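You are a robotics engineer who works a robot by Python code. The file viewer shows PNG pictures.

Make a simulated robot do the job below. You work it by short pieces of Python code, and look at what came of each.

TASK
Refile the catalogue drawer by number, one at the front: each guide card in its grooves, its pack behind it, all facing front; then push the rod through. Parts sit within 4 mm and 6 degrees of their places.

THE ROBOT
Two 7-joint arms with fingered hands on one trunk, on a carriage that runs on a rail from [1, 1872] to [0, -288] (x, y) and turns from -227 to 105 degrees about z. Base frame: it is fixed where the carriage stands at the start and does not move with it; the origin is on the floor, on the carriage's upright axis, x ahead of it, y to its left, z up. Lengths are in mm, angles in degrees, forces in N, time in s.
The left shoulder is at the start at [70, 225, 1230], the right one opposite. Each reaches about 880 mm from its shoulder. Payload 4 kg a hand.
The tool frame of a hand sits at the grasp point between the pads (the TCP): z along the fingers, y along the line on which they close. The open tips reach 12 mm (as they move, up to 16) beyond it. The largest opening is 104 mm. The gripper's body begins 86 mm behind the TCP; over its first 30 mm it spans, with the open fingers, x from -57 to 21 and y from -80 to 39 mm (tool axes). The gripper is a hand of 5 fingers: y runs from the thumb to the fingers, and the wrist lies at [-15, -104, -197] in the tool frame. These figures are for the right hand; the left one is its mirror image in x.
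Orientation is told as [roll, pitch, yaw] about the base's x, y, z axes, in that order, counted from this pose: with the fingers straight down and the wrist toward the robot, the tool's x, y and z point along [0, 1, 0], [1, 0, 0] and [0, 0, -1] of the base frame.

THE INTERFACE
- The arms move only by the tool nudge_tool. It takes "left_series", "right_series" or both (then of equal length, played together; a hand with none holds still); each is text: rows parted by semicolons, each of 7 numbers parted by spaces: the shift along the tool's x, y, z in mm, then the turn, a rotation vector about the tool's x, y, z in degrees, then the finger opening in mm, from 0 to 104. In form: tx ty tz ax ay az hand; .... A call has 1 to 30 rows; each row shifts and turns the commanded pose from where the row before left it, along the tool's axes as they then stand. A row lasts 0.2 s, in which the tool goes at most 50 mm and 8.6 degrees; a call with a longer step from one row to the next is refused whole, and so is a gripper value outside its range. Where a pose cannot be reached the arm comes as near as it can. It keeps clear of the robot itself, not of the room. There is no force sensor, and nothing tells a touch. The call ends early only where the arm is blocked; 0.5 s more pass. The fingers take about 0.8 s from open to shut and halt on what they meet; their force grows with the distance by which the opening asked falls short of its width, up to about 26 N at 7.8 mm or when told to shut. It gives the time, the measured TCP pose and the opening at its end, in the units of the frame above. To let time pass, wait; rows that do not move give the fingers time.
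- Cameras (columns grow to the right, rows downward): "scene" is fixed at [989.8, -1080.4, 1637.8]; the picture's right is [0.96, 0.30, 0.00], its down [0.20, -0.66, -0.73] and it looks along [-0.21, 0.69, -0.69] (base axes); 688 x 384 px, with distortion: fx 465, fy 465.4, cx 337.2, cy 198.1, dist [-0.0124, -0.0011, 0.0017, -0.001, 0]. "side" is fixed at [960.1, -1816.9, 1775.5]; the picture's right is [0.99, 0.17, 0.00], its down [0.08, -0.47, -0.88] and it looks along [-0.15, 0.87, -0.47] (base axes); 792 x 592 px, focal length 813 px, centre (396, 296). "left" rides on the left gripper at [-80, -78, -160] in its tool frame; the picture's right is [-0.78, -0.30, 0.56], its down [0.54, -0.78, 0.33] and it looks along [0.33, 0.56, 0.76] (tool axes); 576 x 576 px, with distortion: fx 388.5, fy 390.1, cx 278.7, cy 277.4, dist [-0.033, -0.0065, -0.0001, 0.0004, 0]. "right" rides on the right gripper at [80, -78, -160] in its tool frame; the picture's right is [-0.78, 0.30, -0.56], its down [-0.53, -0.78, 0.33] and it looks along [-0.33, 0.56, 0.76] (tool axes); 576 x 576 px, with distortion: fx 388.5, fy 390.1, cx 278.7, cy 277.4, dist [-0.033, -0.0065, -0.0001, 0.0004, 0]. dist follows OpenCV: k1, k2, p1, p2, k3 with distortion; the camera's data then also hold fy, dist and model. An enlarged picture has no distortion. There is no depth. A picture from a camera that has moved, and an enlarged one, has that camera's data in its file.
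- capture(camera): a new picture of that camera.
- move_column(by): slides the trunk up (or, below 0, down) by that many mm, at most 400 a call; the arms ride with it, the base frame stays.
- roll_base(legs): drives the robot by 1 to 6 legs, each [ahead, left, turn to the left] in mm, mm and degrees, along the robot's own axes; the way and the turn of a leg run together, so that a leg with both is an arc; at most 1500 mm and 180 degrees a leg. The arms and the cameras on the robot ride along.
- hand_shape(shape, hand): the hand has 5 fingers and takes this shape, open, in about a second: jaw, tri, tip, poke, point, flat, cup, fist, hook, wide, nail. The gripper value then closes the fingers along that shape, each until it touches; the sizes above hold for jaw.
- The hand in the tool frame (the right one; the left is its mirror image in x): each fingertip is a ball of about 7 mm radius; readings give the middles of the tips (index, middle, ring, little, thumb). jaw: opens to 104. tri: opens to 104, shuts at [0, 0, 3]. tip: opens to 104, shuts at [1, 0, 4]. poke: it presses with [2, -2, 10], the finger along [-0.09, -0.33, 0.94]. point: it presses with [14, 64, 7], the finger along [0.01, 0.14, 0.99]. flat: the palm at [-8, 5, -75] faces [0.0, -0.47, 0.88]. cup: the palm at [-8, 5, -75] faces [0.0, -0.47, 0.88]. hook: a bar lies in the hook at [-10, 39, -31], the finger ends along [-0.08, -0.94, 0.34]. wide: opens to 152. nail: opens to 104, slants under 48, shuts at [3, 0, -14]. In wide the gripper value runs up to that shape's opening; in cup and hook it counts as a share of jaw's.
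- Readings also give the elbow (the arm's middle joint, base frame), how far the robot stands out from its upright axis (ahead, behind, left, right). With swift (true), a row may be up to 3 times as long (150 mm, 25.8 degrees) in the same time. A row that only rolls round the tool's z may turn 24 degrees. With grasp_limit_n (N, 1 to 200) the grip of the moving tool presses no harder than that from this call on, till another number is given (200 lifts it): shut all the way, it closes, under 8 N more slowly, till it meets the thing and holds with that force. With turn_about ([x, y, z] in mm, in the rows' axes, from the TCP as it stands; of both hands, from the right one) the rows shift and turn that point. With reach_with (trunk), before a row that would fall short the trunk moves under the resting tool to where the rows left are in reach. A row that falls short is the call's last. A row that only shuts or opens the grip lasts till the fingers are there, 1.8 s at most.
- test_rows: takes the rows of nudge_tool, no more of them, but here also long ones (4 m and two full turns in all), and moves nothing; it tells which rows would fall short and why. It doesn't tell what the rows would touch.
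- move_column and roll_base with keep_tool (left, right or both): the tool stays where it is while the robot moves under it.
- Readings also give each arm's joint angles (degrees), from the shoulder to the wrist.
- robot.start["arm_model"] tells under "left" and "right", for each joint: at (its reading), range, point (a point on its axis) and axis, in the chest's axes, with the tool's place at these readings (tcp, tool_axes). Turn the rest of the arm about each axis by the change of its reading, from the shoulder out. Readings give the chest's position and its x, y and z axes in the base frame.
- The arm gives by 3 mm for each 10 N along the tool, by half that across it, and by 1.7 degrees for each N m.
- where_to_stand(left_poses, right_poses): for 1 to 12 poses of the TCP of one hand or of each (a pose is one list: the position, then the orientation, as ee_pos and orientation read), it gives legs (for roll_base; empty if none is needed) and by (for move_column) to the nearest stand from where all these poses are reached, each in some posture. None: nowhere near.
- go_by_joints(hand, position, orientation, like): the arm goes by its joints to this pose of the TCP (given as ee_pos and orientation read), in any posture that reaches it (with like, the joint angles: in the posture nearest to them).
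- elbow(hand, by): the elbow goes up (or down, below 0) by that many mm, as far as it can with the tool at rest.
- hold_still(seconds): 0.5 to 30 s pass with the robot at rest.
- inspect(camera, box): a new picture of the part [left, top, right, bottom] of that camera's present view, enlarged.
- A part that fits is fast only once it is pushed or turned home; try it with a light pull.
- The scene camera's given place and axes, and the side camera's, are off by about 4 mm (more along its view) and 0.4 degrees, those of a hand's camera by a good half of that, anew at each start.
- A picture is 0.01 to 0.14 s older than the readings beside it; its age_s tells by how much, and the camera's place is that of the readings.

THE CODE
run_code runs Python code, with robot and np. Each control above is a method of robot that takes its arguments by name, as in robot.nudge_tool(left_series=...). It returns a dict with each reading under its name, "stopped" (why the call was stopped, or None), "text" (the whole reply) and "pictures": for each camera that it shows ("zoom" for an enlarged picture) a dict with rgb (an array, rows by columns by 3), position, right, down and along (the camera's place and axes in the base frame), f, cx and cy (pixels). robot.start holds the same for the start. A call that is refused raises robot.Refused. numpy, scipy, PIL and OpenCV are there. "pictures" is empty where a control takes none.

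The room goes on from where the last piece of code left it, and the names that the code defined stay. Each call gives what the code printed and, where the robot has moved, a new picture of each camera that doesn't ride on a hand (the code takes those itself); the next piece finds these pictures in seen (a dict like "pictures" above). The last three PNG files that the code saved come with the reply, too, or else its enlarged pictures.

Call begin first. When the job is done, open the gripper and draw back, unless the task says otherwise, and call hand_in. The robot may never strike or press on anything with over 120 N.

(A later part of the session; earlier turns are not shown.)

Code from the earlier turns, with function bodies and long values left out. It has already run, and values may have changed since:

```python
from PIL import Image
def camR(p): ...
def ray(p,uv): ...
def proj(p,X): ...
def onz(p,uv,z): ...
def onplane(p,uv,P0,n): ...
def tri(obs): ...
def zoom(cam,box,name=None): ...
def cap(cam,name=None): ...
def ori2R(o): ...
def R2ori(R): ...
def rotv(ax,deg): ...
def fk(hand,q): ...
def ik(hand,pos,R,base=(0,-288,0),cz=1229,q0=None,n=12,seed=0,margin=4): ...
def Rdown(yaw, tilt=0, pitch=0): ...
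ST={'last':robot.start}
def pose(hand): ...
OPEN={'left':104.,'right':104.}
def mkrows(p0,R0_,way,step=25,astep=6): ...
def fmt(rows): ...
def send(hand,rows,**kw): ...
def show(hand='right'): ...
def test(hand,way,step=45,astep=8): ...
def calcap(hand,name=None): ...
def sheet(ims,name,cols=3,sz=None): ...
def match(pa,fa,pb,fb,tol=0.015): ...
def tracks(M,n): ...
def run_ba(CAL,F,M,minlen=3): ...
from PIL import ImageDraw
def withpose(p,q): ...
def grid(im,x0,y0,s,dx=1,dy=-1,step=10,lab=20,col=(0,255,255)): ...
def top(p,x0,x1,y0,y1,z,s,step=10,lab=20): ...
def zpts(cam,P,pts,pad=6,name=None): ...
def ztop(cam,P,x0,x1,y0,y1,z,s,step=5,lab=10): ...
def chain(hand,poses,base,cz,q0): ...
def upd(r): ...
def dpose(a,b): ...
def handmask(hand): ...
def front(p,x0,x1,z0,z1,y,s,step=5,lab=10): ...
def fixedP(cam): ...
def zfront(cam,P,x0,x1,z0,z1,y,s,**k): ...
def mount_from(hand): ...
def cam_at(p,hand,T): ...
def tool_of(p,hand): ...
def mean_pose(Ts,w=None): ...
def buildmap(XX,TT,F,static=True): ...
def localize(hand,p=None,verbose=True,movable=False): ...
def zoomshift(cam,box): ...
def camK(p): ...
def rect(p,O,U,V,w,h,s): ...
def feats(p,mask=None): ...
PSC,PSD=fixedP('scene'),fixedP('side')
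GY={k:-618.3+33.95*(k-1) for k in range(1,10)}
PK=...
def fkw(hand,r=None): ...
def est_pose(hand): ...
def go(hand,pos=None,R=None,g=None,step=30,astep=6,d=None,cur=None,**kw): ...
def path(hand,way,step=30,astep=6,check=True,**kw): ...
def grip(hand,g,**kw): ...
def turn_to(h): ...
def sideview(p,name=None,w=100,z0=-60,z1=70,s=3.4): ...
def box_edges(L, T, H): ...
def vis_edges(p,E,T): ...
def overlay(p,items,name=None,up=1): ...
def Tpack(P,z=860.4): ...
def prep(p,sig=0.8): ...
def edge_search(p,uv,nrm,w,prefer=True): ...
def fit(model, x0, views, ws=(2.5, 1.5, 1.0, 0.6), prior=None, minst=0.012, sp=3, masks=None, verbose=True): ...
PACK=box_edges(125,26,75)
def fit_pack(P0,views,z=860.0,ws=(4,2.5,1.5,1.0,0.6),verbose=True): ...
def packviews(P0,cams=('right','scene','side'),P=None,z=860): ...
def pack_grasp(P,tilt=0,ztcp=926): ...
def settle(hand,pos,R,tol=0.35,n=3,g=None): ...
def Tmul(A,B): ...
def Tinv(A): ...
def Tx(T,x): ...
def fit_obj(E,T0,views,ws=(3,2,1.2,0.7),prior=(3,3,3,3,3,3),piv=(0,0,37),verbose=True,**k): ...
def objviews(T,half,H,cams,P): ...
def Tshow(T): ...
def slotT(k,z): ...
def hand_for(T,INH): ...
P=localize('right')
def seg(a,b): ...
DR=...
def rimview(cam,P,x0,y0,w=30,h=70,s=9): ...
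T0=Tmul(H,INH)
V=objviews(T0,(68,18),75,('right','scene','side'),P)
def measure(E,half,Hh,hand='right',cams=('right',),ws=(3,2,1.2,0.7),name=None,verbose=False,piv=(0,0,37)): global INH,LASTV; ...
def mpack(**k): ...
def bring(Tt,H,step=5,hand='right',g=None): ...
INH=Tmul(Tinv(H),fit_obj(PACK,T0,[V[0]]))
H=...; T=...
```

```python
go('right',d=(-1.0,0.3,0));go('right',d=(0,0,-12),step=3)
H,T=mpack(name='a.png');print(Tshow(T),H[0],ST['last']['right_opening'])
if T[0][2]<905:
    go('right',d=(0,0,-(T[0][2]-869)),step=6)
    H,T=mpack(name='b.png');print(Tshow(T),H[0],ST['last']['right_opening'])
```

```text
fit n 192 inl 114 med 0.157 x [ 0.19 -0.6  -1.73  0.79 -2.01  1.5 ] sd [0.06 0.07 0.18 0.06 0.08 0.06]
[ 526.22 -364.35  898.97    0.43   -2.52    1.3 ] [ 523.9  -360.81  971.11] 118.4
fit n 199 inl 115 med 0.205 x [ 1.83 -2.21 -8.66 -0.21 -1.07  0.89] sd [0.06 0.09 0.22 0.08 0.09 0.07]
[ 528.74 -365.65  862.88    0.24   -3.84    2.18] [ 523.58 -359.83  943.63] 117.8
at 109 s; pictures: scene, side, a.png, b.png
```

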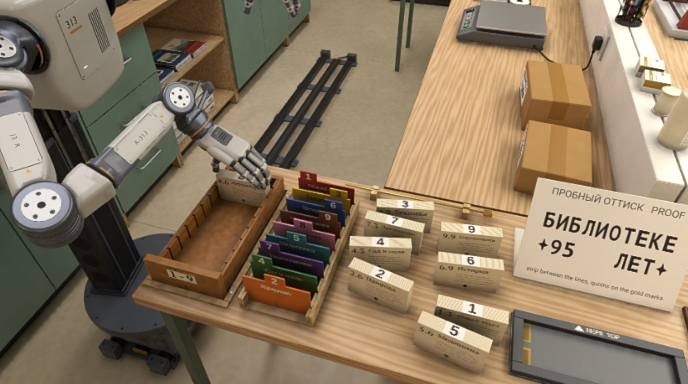

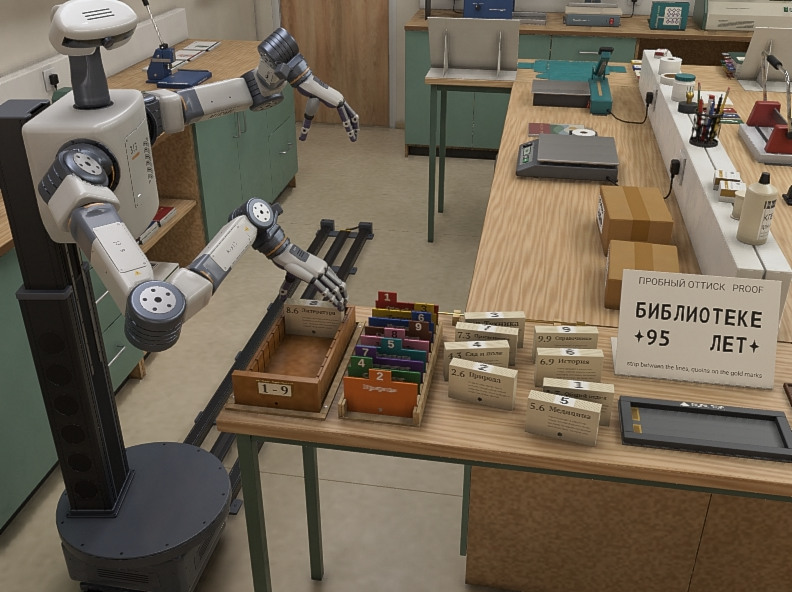

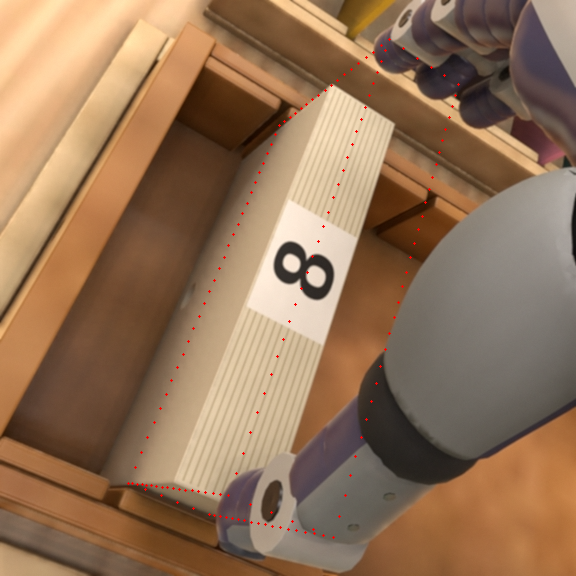

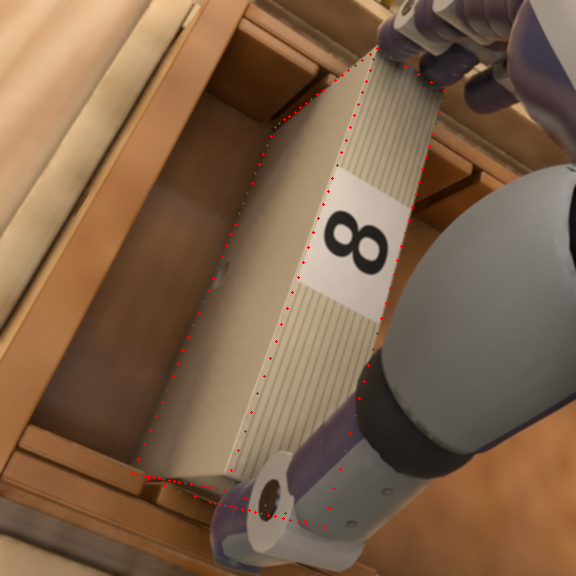

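```python
grip('right',137,grasp_limit_n=200);go('right',d=(0,0,50),step=12)
P=localize('right');T0=slotT(8,866)
V=objviews(T0,(68,18),75,('right','scene','side'),P)
T=fit_obj(PACK,T0,V,ws=(4,3,2,1.2,.7));print(Tshow(T),slotT(8,866)[0])
sheet([overlay(v,[(PACK,T,(255,0,0,255))]) for v in V],'a.png',3,(576,500))
```

```text
loc n 101 inl 64 d [-0.62 -0.28 -0.47 -0.01  0.05  0.02] sd [0.12 0.23 0.17 0.03 0.02 0.01]
fit n 638 inl 407 med 0.177 x [ 0.51 -0.07  0.18  0.25  0.15  0.13] sd [0.02 0.03 0.03 0.05 0.03 0.03]
[ 524.61 -363.55  866.18    0.25    0.15    0.13] [ 524.2  -363.65  866.  ]
at 111 s; pictures: scene, side, a.png
```

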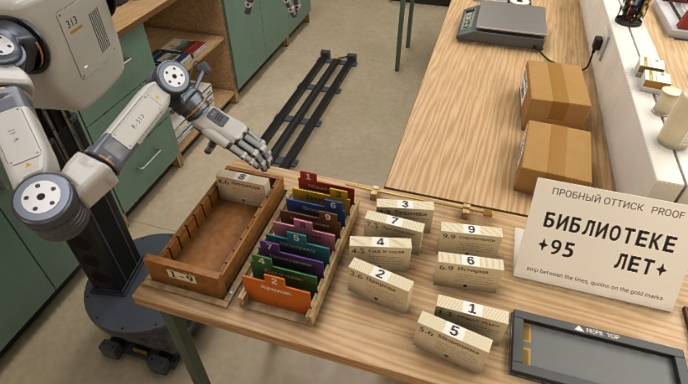

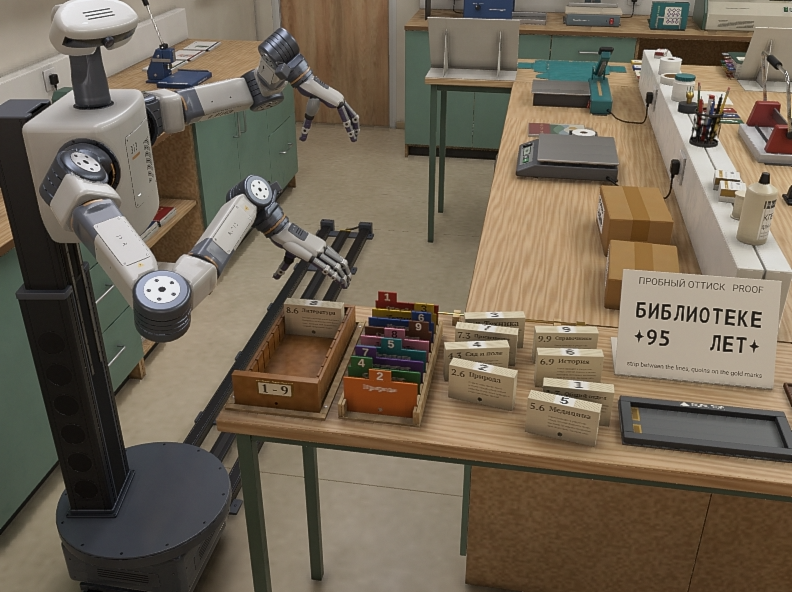

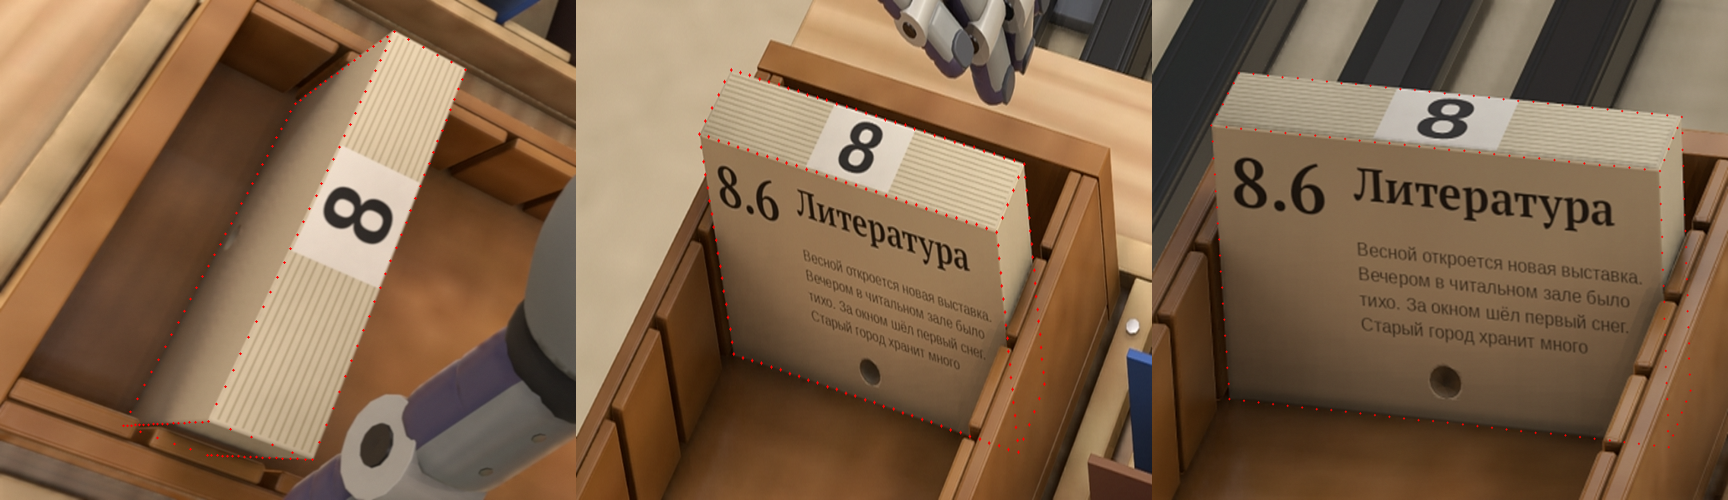

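```python
def to_packs(h=30):
    p,R=est_pose('right')
    path('right',[((p[0],p[1],1050),R,OPEN['right'],25),((575,-600,1060),Rdown(0),OPEN['right'],35)]);turn_to(h)
to_packs()
g,R=pack_grasp(PK[7],ztcp=924.5);print(g)
path('right',[((g[0],g[1],1050),R,136),((g[0],g[1],960),R,136,20)]);print(settle('right',(g[0],g[1],960),R));show()
P=localize('right',movable=True);print(tool_of(P,'right')[0])
V=packviews(PK[7],('right',),P);print(fit_pack(PK[7],V,ws=(2,1,.6)),PK[7])
Image.fromarray(P['rgb']).save('a.png')
```

```text
[ 893.63 -391.21  924.5 ]
[-0.32 -0.02 -0.01 -0.02  0.07 -0.19]
right t 120.5 pos [893.2, -389.6, 959.8] ori [0.1, 0.0, -1.9] open 135.8 q [65.8, 43.5, -47.3, 46.7, 42.0, -62.7, 30.6] elb [493.0, -519.5, 1135.6] chest [-0.0, -287.5, 1229.6] base [-4.3, -288.3, 29.8]
loc n 101 inl 63 d [-1.04  0.18  0.49  0.02  0.01 -0.02] sd [0.12 0.18 0.27 0.04 0.03 0.01]
[ 892.85 -390.97  960.46]
fit n 219 inl 187 med 0.122 x [ 893.54 -393.92   -2.14] sd [0.03 0.03 0.04]
[ 893.54 -393.92   -2.14] (np.float64(893.5278625536487), np.float64(-393.9056454725374), np.float64(-2.1402191701421636))
at 121 s; pictures: scene, side, a.png
```

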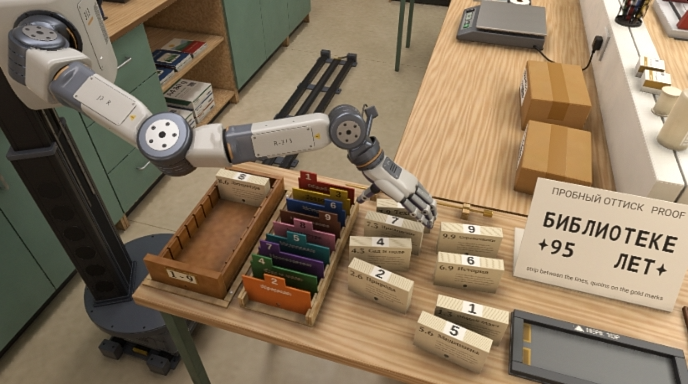

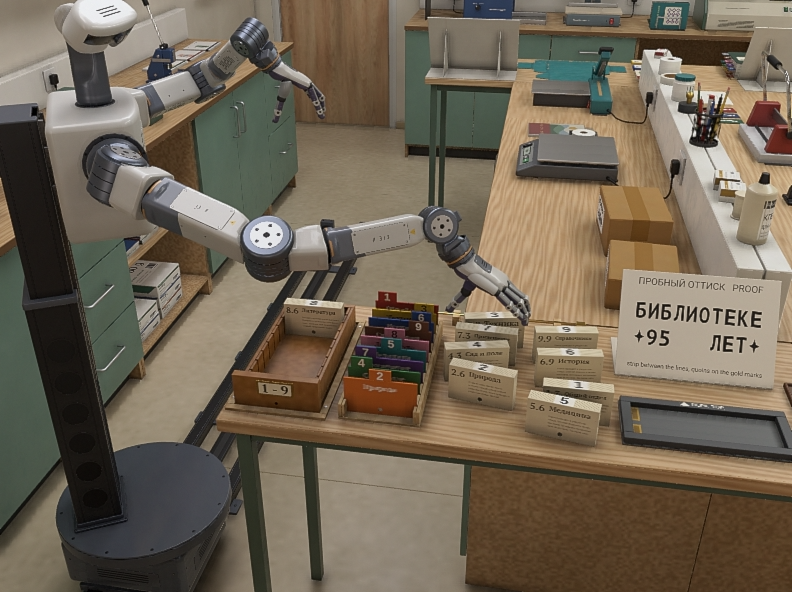

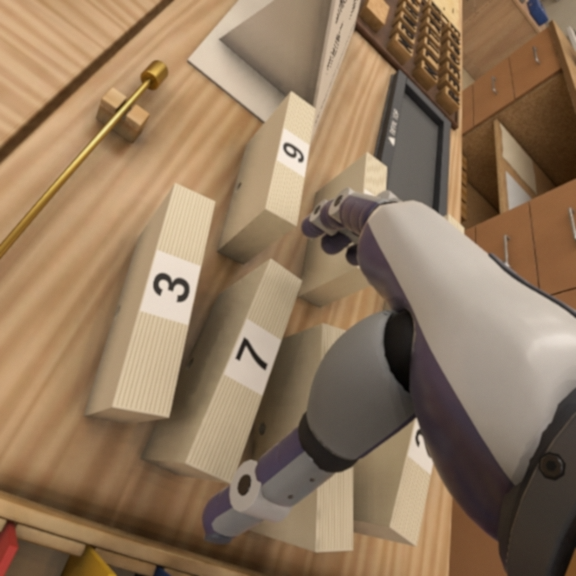

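```python
path('right',[((g[0]-1,g[1],923.5),R,136,7)]);print(est_pose('right')[0])
r=grip('right',118);print(r['right_opening'],r['right_fingertips'],est_pose('right')[0])
INH=Tmul(Tinv(est_pose('right')),Tpack(PK[7],860))
go('right',d=(0,0,7),step=4)
def inhand(E=PACK,half=(68,18),Hh=75,ws=(3,2,1.2,.7)):
    global INH
    H=est_pose('right');P=cam_at(cap('right'),'right',H);T0=Tmul(H,INH)
    V=objviews(T0,half,Hh,('right',),P);T=fit_obj(E,T0,V,verbose=False,ws=ws);INH=Tmul(Tinv(H),T)
    return T,H,V
for i in range(6):
    T,H,V=inhand();r=ST['last'];print(r['time_s'],Tshow(T),'top above tcp',(T[0][2]+75-H[0][2]).round(2),r['right_opening'])
    upd(robot.hold_still(seconds=1))
overlay(V[0],[(PACK,T,(255,0,0,255))],'a.png');print(r['right_fingertips'])
```

```text
[ 892.18 -391.47  923.28]
122.0 [[6.6, 69.1, -2.9], [-11.5, 68.7, -0.8], [-27.2, 61.5, -0.9], [-42.7, 58.7, -21.0], [2.1, -67.0, -2.9]] [ 892.42 -391.8   925.53]
124.5 [ 891.86 -395.    865.43   -1.33    0.51   -2.34] top above tcp 9.97 121.2
125.5 [ 892.04 -395.2   864.93   -1.15    0.46   -2.54] top above tcp 9.87 121.2
126.5 [ 891.12 -394.92  864.5    -1.      0.87   -2.52] top above tcp 9.51 120.6
127.5 [ 891.43 -396.13  864.58   -1.96    0.98   -2.7 ] top above tcp 9.59 120.5
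128.5 [ 892.14 -396.62  864.41   -2.31    0.69   -2.32] top above tcp 9.42 120.0
129.5 [ 892.16 -396.14  864.2    -1.85    0.7    -2.55] top above tcp 9.21 119.5
[[6.2, 70.2, -3.3], [-11.5, 67.8, -0.8], [-27.2, 61.5, -0.9], [-43.1, 58.8, -19.7], [1.5, -68.6, -2.8]]
at 131 s; pictures: scene, side, a.png
```

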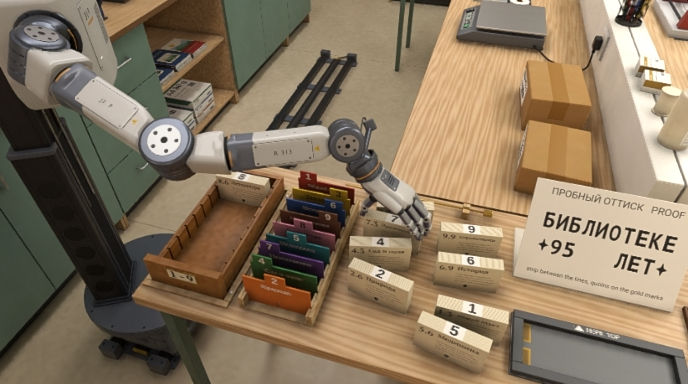

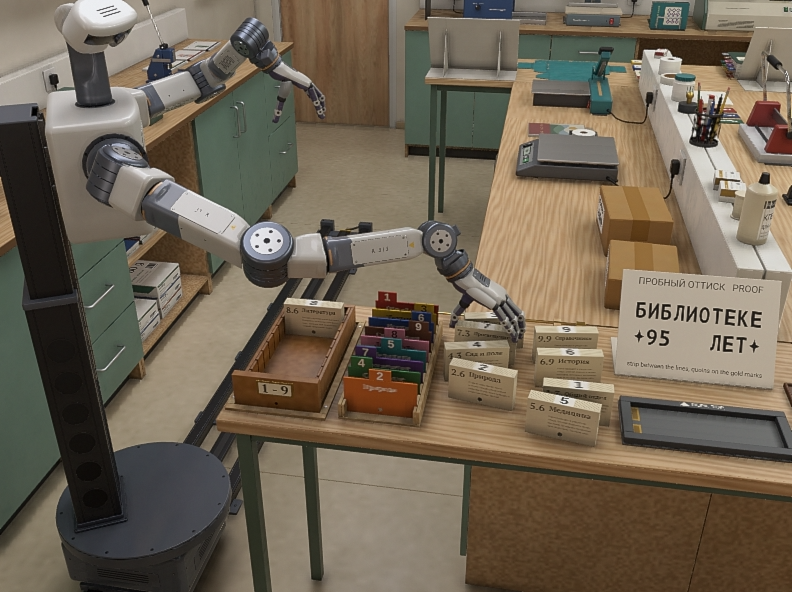

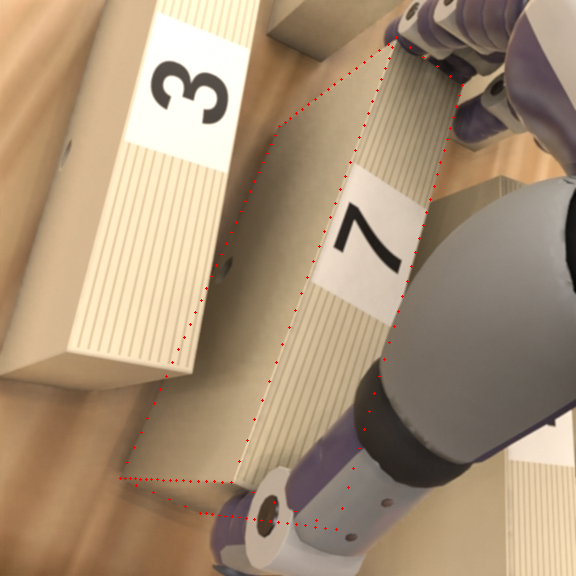

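```python
def regrip_test(op,z=924.5,dx=-1,pitch=0,n=6,**kw):
    global INH
    T,H,V=inhand();go('right',d=(0,0,-(T[0][2]-860)+0.3),step=3);grip('right',136,grasp_limit_n=200)
    P=cam_at(cap('right'),'right',est_pose('right'))
    PK[7]=tuple(fit_pack((T[0][0],T[0][1]+.5,Tshow(T)[5]),packviews(PK[7],('right',),P),ws=(3,2,1,.6),verbose=False))
    g,R=pack_grasp(PK[7],ztcp=z);R=R@rotv([1,0,0],pitch)
    go('right',(g[0]+dx,g[1],g[2]+3),R,step=4);go('right',(g[0]+dx,g[1],g[2]),R,step=4);print(PK[7],est_pose('right')[0])
    r=grip('right',op,**kw);print(r['right_opening'],r['right_fingertips'],est_pose('right')[0])
    INH=Tmul(Tinv(est_pose('right')),Tpack(PK[7],860))
    go('right',d=(0,0,7),step=4)
    for i in range(n):
        T,H,V=inhand();r=ST['last'];print(r['time_s'],Tshow(T),'top above tcp',(T[0][2]+75-H[0][2]).round(2),r['right_opening'])
        upd(robot.hold_still(seconds=1))
    overlay(V[0],[(PACK,T,(255,0,0,255))],'a.png');print(r['right_fingertips'])
regrip_test(121.5)
```

```text
(np.float64(892.5714625590504), np.float64(-394.6782619642026), np.float64(-2.4509156812053186)) [ 891.69 -391.15  924.29]
119.9 [[6.1, 69.9, -2.7], [-10.8, 68.0, -1.2], [-27.7, 61.1, -0.9], [-43.8, 57.6, -19.5], [1.5, -67.4, -3.4]] [ 890.88 -392.45  925.4 ]
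136.1 [ 893.82 -396.36  857.36   -0.09    0.81   -2.73] top above tcp 2.27 122.1
137.1 [ 891.21 -395.42  859.58   -0.38    1.09   -2.73] top above tcp 4.44 120.9
138.1 [ 889.33 -394.99  859.85   -0.33    1.42   -2.61] top above tcp 4.79 122.0
139.1 [ 890.07 -394.86  860.     -0.57   -0.04   -2.07] top above tcp 4.2 121.0
140.1 [ 890.13 -394.97  860.5    -0.37   -0.01   -2.19] top above tcp 4.38 121.1
141.1 [ 890.25 -395.4   860.22   -0.62   -0.06   -2.08] top above tcp 4.11 121.1
[[6.0, 66.8, -1.0], [-11.4, 67.6, 0.0], [-27.1, 60.8, 1.9], [-43.0, 55.8, -18.6], [1.5, -70.1, -5.3]]
at 142 s; pictures: scene, side, a.png
```

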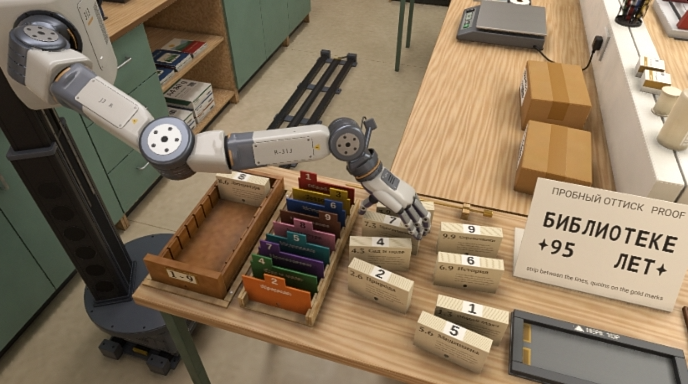

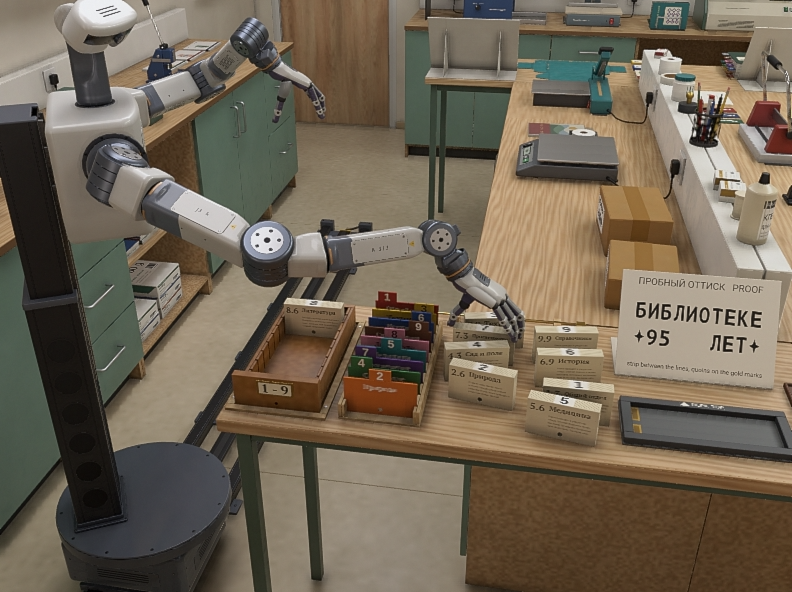

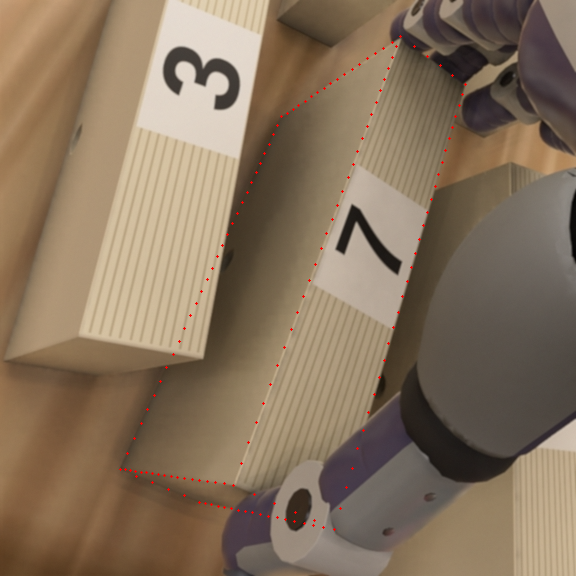

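```python
regrip_test(113,z=921.5,dx=-1,pitch=-4.5)
sideview(est_pose('right')[0],'b.png');
```

```text
(np.float64(889.9672859088322), np.float64(-394.35571170857577), np.float64(-2.13427214886419)) [ 888.26 -391.16  922.03]
126.1 [[5.7, 71.4, -5.2], [-10.7, 70.3, -2.8], [-26.7, 67.8, -2.5], [-43.7, 63.5, -22.8], [1.0, -64.0, -1.4]] [ 889.57 -391.05  923.  ]
147.7 [ 887.63 -398.52  866.07   -2.87    1.54   -2.16] top above tcp 12.15 125.0
148.7 [ 887.36 -398.28  866.05   -2.78    1.6    -2.15] top above tcp 12.21 124.6
149.7 [ 886.35 -396.59  865.85   -1.6     1.8    -2.51] top above tcp 12.08 124.6
150.7 [ 886.24 -396.67  865.81   -1.68    1.84   -2.45] top above tcp 12.05 124.5
151.7 [ 885.62 -397.39  865.24   -1.99    2.04   -2.03] top above tcp 11.47 123.8
152.7 [ 885.62 -397.26  865.12   -1.92    2.08   -2.16] top above tcp 11.35 123.8
[[6.4, 67.5, -2.8], [-10.9, 66.4, -0.5], [-26.7, 67.8, -2.5], [-43.7, 63.5, -22.8], [-0.5, -67.7, -2.9]]
at 154 s; pictures: scene, side, a.png, b.png
```

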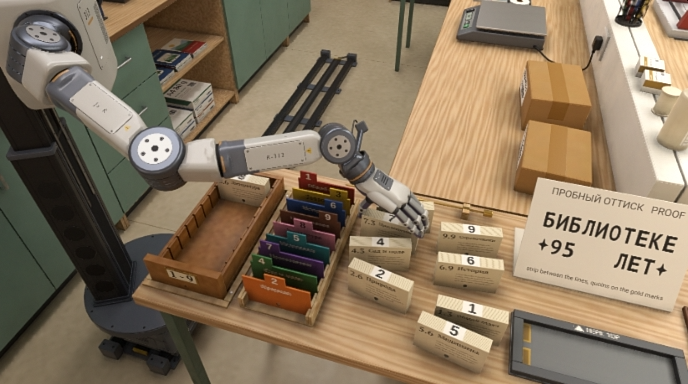

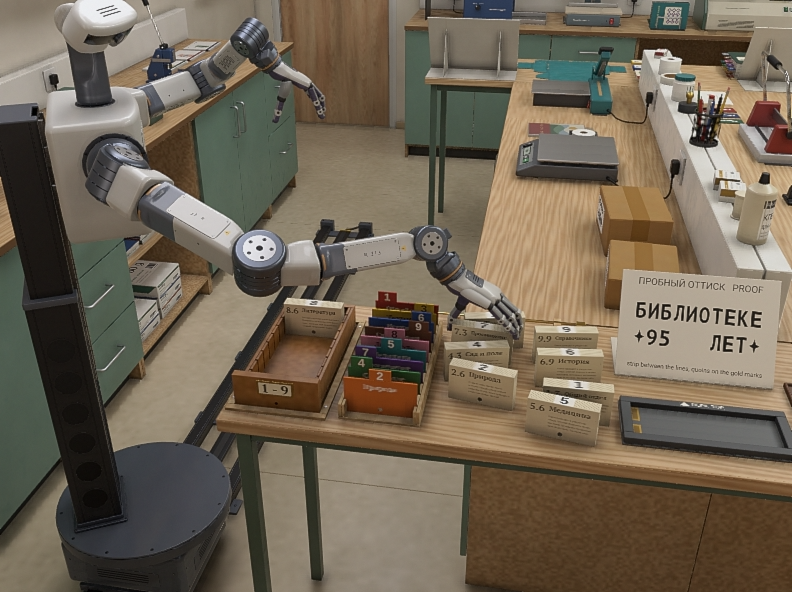

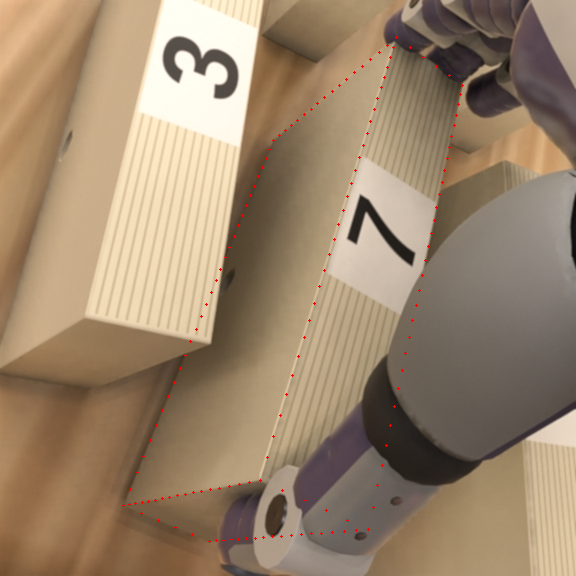

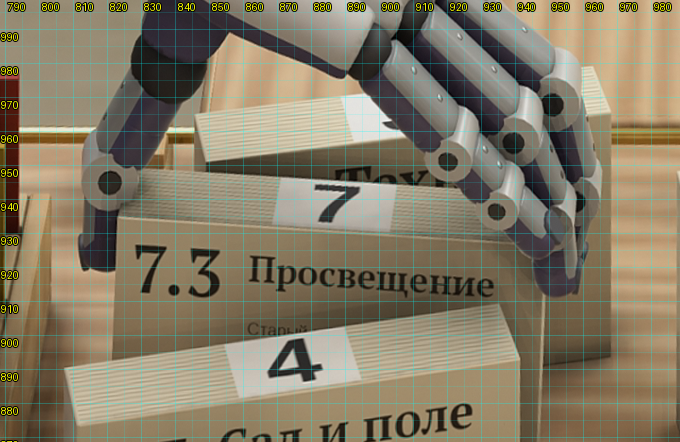

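```python
regrip_test(0,z=920.5,dx=-2,pitch=-3,n=8)
sideview(est_pose('right')[0],'b.png');
```

```text
(np.float64(885.5809914291593), np.float64(-394.44077983138897), np.float64(-1.692243121064568)) [ 884.04 -391.33  920.22]
126.2 [[6.7, 71.9, -6.5], [-11.1, 69.9, -3.7], [-26.9, 65.9, -2.9], [-43.2, 60.7, -23.0], [0.3, -63.4, -2.0]] [ 883.94 -391.09  921.37]
159.5 [ 887.74 -396.55  864.88   -0.52   -0.09   -1.77] top above tcp 12.57 125.9
160.5 [ 886.44 -397.79  865.74   -1.67    0.86   -2.6 ] top above tcp 13.73 125.2
161.5 [ 886.43 -397.77  865.76   -1.67    0.87   -2.59] top above tcp 13.8 125.2
162.5 [ 886.43 -397.78  865.67   -1.65    0.87   -2.59] top above tcp 13.74 125.2
163.5 [ 886.18 -396.92  865.3    -1.19    0.88   -2.9 ] top above tcp 13.36 125.3
164.5 [ 886.16 -396.95  865.24   -1.2     0.88   -2.85] top above tcp 13.3 125.3
165.5 [ 886.14 -396.96  865.36   -1.21    0.86   -2.79] top above tcp 13.42 125.3
166.5 [ 886.14 -397.04  865.18   -1.21    0.87   -2.83] top above tcp 13.24 125.3
[[5.6, 70.5, -5.7], [-10.6, 69.4, -1.7], [-26.9, 65.9, -2.9], [-43.2, 60.7, -23.0], [0.4, -65.5, -2.4]]
at 168 s; pictures: scene, side, a.png, b.png
```

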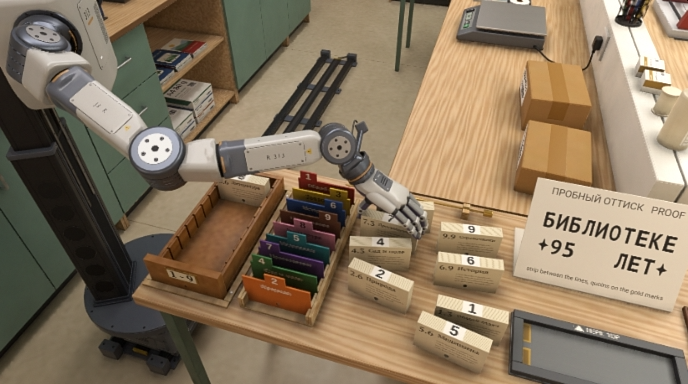

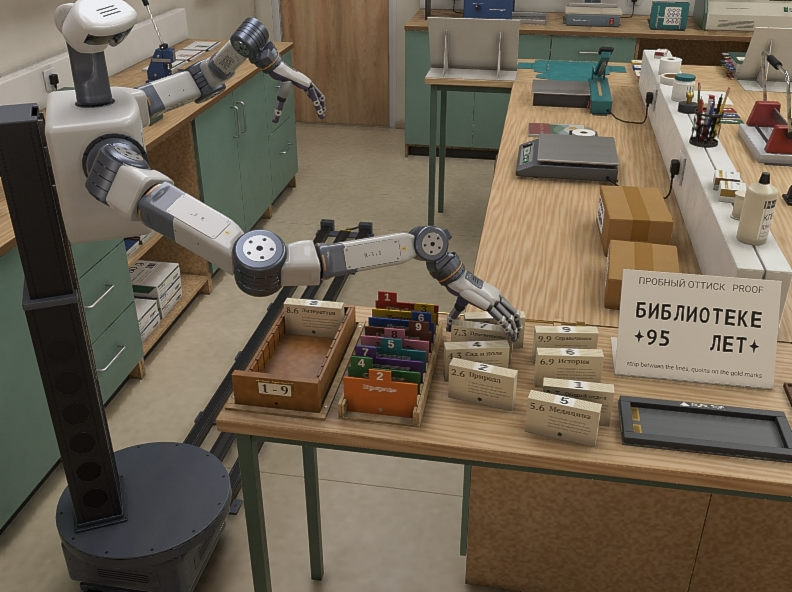

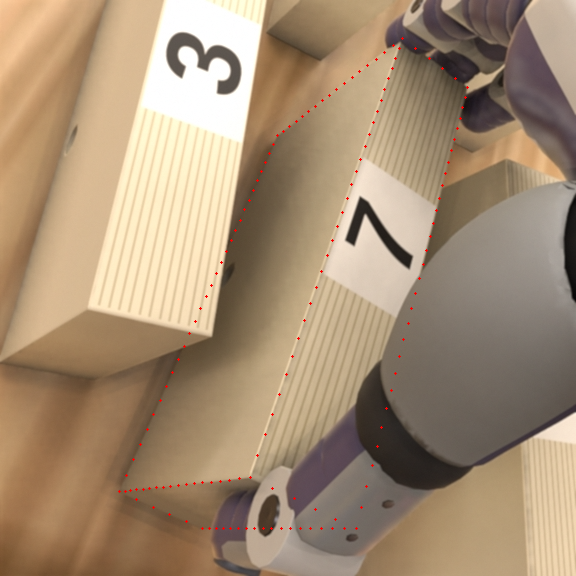

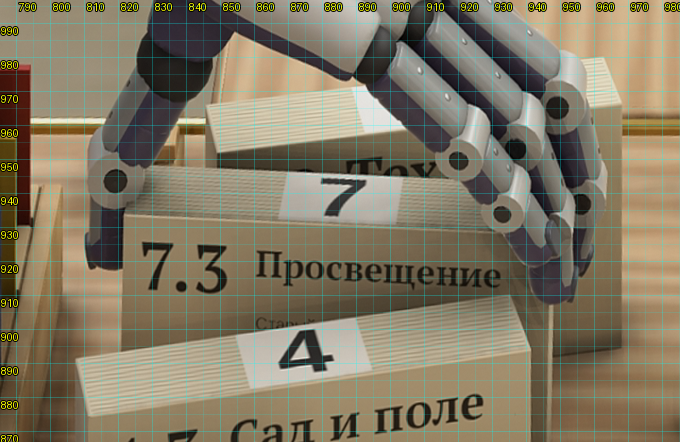

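```python
PLACED={8:(np.array([524.6,-363.55,866.]),np.eye(3))}
def boxes():
    B=[((448.2,-623,860),(460.5,-301.6,909.7)),((587.9,-623,860),(600.2,-301.6,909.7)),((448.2,-313.3,860),(600.2,-301.6,909.7)),((442,-640,860),(606,-623.2,931.5))]
    for k,T in PLACED.items(): B.append((T[0]+[-62.3,-12.8,0],T[0]+[62.3,12.8,74.8]))
    return B+EXTRA
EXTRA=[]
def occl_fn(p,B):
    def f(X,uv):
        o=np.array(p['position']);d=X-o;out=np.zeros(len(X),bool)
        for lo,hi in B:
            t1=(np.array(lo)-o)/d;t2=(np.array(hi)-o)/d;tn=np.minimum(t1,t2).max(1);tf=np.maximum(t1,t2).min(1)
            out|=(tn<tf)&(tn<1-0.6/np.linalg.norm(d,axis=1))&(tf>0)
        return out
    return f
def objviews(T,half,H,cams,P,B=None):
    pts=[T[0]+T[1]@[sx*half[0],sy*half[1],sz] for sx in(-1,1) for sy in(-1,1) for sz in(-4,H+4)]
    V=[zpts(c,{'right':P,'left':P,'scene':PSC,'side':PSD}[c],pts,pad=3) for c in cams]
    for v in V: v['occl']=occl_fn(v,boxes() if B is None else B)
    return V
def carry_pack(k):
    inhand()
    p,R=est_pose('right')
    A=hand_for((np.array([p[0],p[1],985]),Tmul((p,R),INH)[1]),INH)
    Hm=hand_for((np.array([660,-420,985]),rotv([0,0,1],20)),INH)
    path('right',[((p[0],p[1],A[0][2]),R,0,20),(Hm[0],Hm[1],0,35)])
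    turn_to(10)
    Hh=hand_for(slotT(k,985),INH);Hl=hand_for(slotT(k,948),INH)
    path('right',[(Hh[0],Hh[1],0,35),(Hl[0],Hl[1],0,15)]);show()
    H,T=mpack(name='a.png');print(Tshow(T),'depth',T[0][2]+75-H[0][2]);return H,T
H,T=carry_pack(7)
bring(slotT(7,916),H,step=8);H,T=mpack(name='b.png',cams=('right','scene','side'));print(Tshow(T),slotT(7,916)[0],'depth',T[0][2]+75-H[0][2])
```

```text
right t 176.3 pos [523.9, -395.0, 1009.4] ori [1.1, -3.9, 0.7] open 125.2 q [50.7, 49.5, -51.6, 130.9, 34.6, -97.9, 69.7] elb [337.8, -706.9, 1092.9] chest [-0.9, -288.1, 1230.2] base [-2.4, -289.0, 10.1]
fit n 189 inl 162 med 0.041 x [-1.02 -0.29  0.35 -0.21  0.49  0.07] sd [0.05 0.07 0.17 0.05 0.06 0.04]
[ 524.57 -397.99  948.15   -0.32    0.47   -0.11] depth 13.686100148984565
fit n 622 inl 485 med 0.115 x [-0.2  -0.08 -0.2  -0.    0.09 -0.17] sd [0.02 0.03 0.03 0.04 0.03 0.03]
[ 524.03 -398.17  914.73   -0.16    0.16   -0.24] [ 524.2 -397.6  916. ] depth 13.485803429829275
at 178 s; pictures: scene, side, a.png, b.png
```

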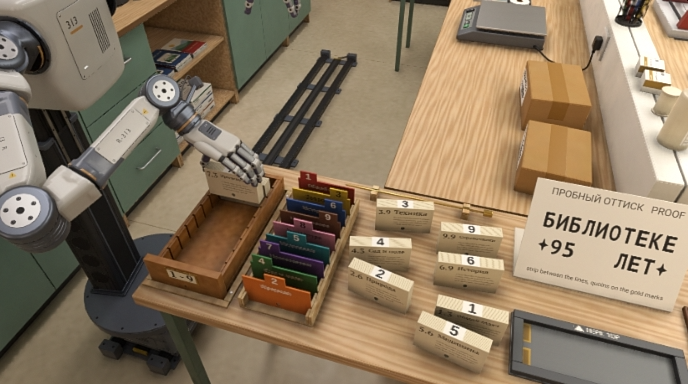

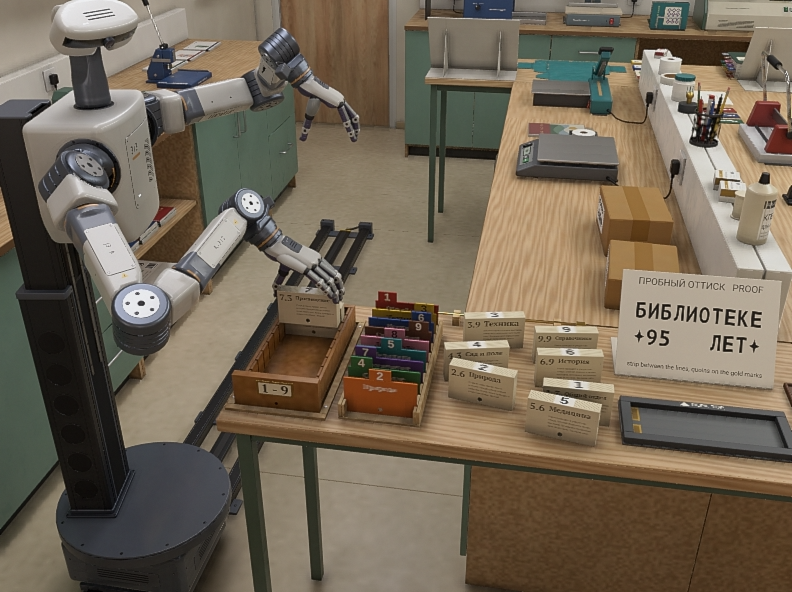

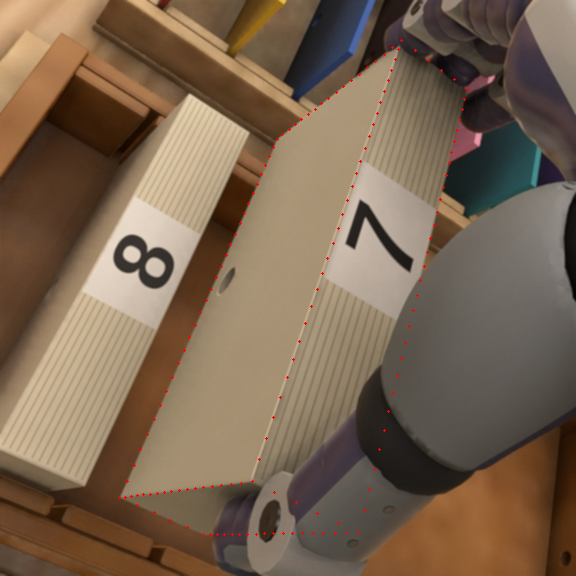

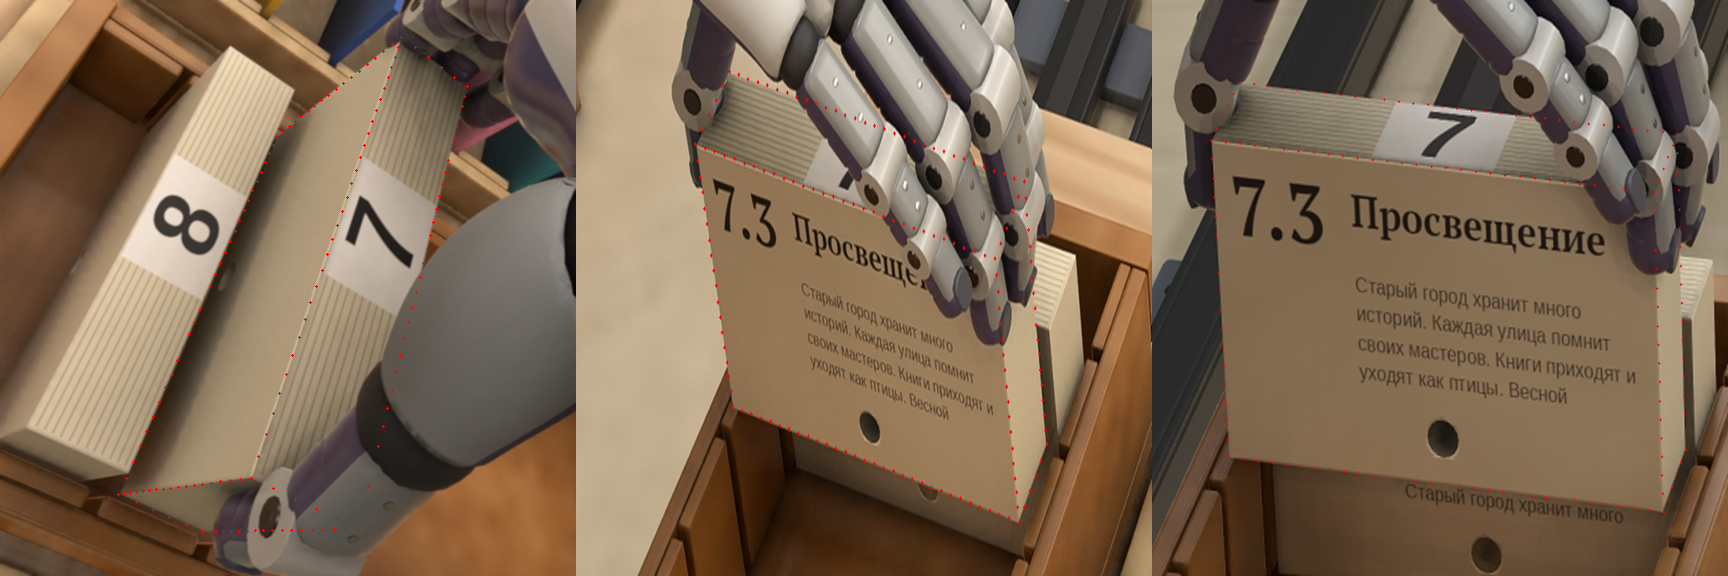

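```python
ALLC=('right','scene','side')
def lower_pack(k,H,T,cams=ALLC):
    bring(slotT(k,T[0][2]-1),H)
    go('right',d=(0,0,-(T[0][2]-1-900)),step=4)
    H,T=mpack(cams=cams,ws=(3,2,1.2,.7));print('mid',Tshow(T),'depth',T[0][2]+75-H[0][2])
    if T[0][2]>904 or abs(Tshow(T)[4])>2: print('not entered');return False
    go('right',d=(0,0,-(T[0][2]-871)),step=7)
    H,T=mpack(cams=cams);print('low',Tshow(T),'depth',T[0][2]+75-H[0][2])
    e=slotT(k,866)[0]-T[0]
    go('right',d=(0,e[1],e[2]-0.2),step=2.5)
    grip('right',135);go('right',d=(0,0,45),step=12)
    return True
def check_pack(k,name='a.png',cams=ALLC):
    P=localize('right',verbose=False);T0=PLACED.pop(k,slotT(k,866))
    V=objviews(T0,(68,18),75,cams,P)
    T=fit_obj(PACK,T0,V,ws=(4,3,2,1.2,.7));print('placed',k,Tshow(T),'off',T[0]-slotT(k,866)[0])
    PLACED[k]=T
    sheet([overlay(v,[(PACK,T,(255,0,0,255))]) for v in V],name,3,(576,500))
if lower_pack(7,H,T): check_pack(7)
```

```text
fit n 535 inl 361 med 0.14 x [ 0.06  0.14  0.42 -0.19  0.01 -0.14] sd [0.03 0.05 0.03 0.06 0.04 0.03]
mid [ 524.27 -397.41  900.74   -0.18   -0.29    0.12] depth 13.9096753965689
fit n 444 inl 310 med 0.128 x [-0.25  0.07 -0.11 -0.35 -0.17  0.01] sd [0.03 0.04 0.03 0.05 0.04 0.04]
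low [ 524.18 -397.16  870.79   -0.58   -0.51    0.13] depth 13.807775009876536
fit n 490 inl 368 med 0.143 x [-0.16 -0.51  0.18  0.64  0.17  0.76] sd [0.03 0.04 0.03 0.06 0.04 0.04]
placed 7 [ 523.93 -397.7   866.18    0.64    0.17    0.76] off [-0.27 -0.1   0.18]
at 184 s; pictures: scene, side, a.png
```

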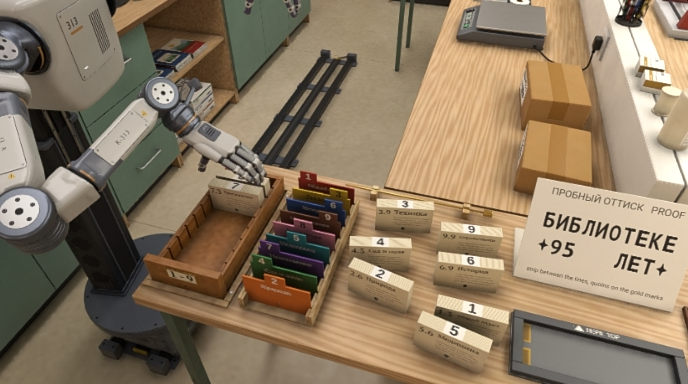

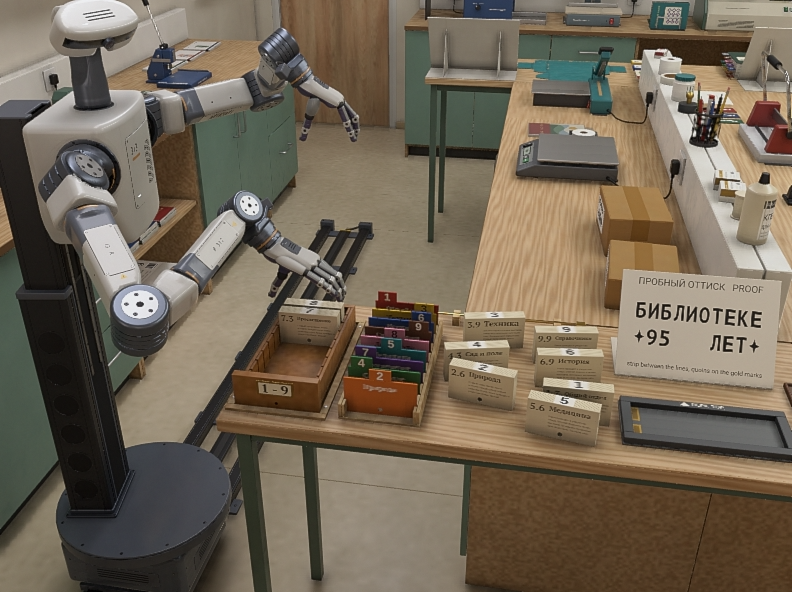

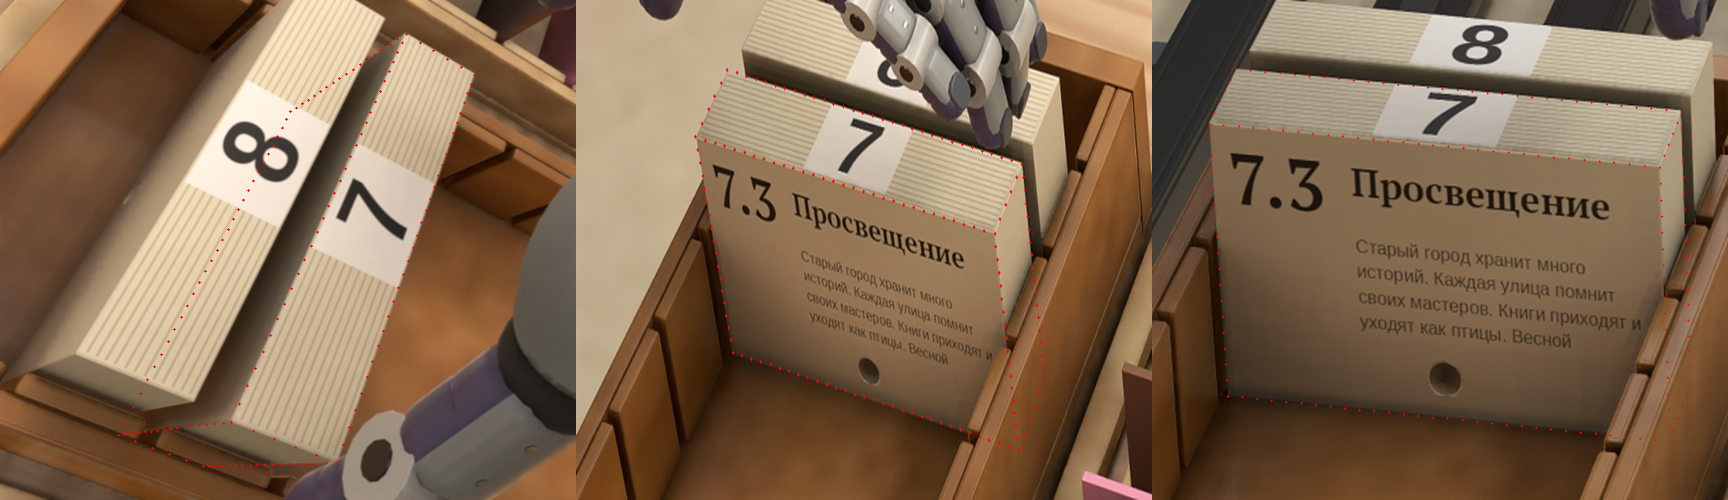

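```python
def hover_pack(k,tilt=0,z=920.5,pitch=-3,dx=-2,op=136):
    g,R=pack_grasp(PK[k],tilt,ztcp=z)
    path('right',[((g[0],g[1],1050),R@rotv([1,0,0],pitch),op,40),((g[0],g[1],965),R@rotv([1,0,0],pitch),op,20)])
    P=localize('right',movable=False,verbose=False);H=tool_of(P,'right')
    V=packviews(PK[k],('right',),P);x=fit_pack(PK[k],V,ws=(3,2,1,.6));print('was',np.array(PK[k]))
    overlay(V[0],[(PACK,Tpack(x,860),(255,0,0,255))],'c.png')
    PK[k]=tuple(x);g,R=pack_grasp(PK[k],tilt,ztcp=z);g=g+dx*R[:,1];R=R@rotv([1,0,0],pitch)
    return g,R,H
def pick_pack(k,g,R,H):
    global INH
    go('right',(g[0],g[1],948),R,cur=H,step=10);go('right',d=(0,0,g[2]-948),step=7)
    print('at',est_pose('right')[0],g)
    r=grip('right',0);print(r['right_opening'],r['right_fingertips'])
    INH=Tmul(Tinv(est_pose('right')),Tpack(PK[k],860))
    go('right',d=(0,0,8),step=4);upd(robot.hold_still(seconds=0.6))
    T,H,V=inhand();dep=T[0][2]+75-H[0][2];r=ST['last'];print(Tshow(T),'depth',dep,r['right_opening'],r['right_fingertips'])
    overlay(V[0],[(PACK,T,(255,0,0,255))],'c.png')
    ft=np.array(r['right_fingertips'])
    return T[0][2]>863 and 122<r['right_opening']<130 and abs(ft[0,1]-ft[1,1])<5
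to_packs()
g,R,H=hover_pack(4)
if pick_pack(4,g,R,H):
    H,T=carry_pack(4)
    bring(slotT(4,916),H,step=8);H,T=mpack(name='b.png',cams=ALLC);print(Tshow(T),slotT(4,916)[0],'depth',T[0][2]+75-H[0][2])
```

```text
fit n 222 inl 187 med 0.083 x [ 878.69 -460.31   13.96] sd [0.03 0.03 0.04]
was [ 878.77 -460.61   13.94]
at [ 877.24 -458.56  921.21] [ 876.1  -458.17  920.5 ]
124.1 [[6.4, 70.1, -4.0], [-11.3, 67.9, -2.0], [-26.9, 63.2, -3.1], [-43.3, 60.4, -22.3], [0.7, -66.6, -3.4]]
[ 878.48 -464.24  867.38   -3.01    0.07   13.52] depth 12.45967068874188 119.0 [[7.6, 70.4, -2.5], [-10.5, 68.3, -0.4], [-27.2, 60.8, -0.8], [-43.6, 59.4, -20.3], [-0.1, -65.4, -1.6]]
at 197 s; pictures: scene, side, c.png
```

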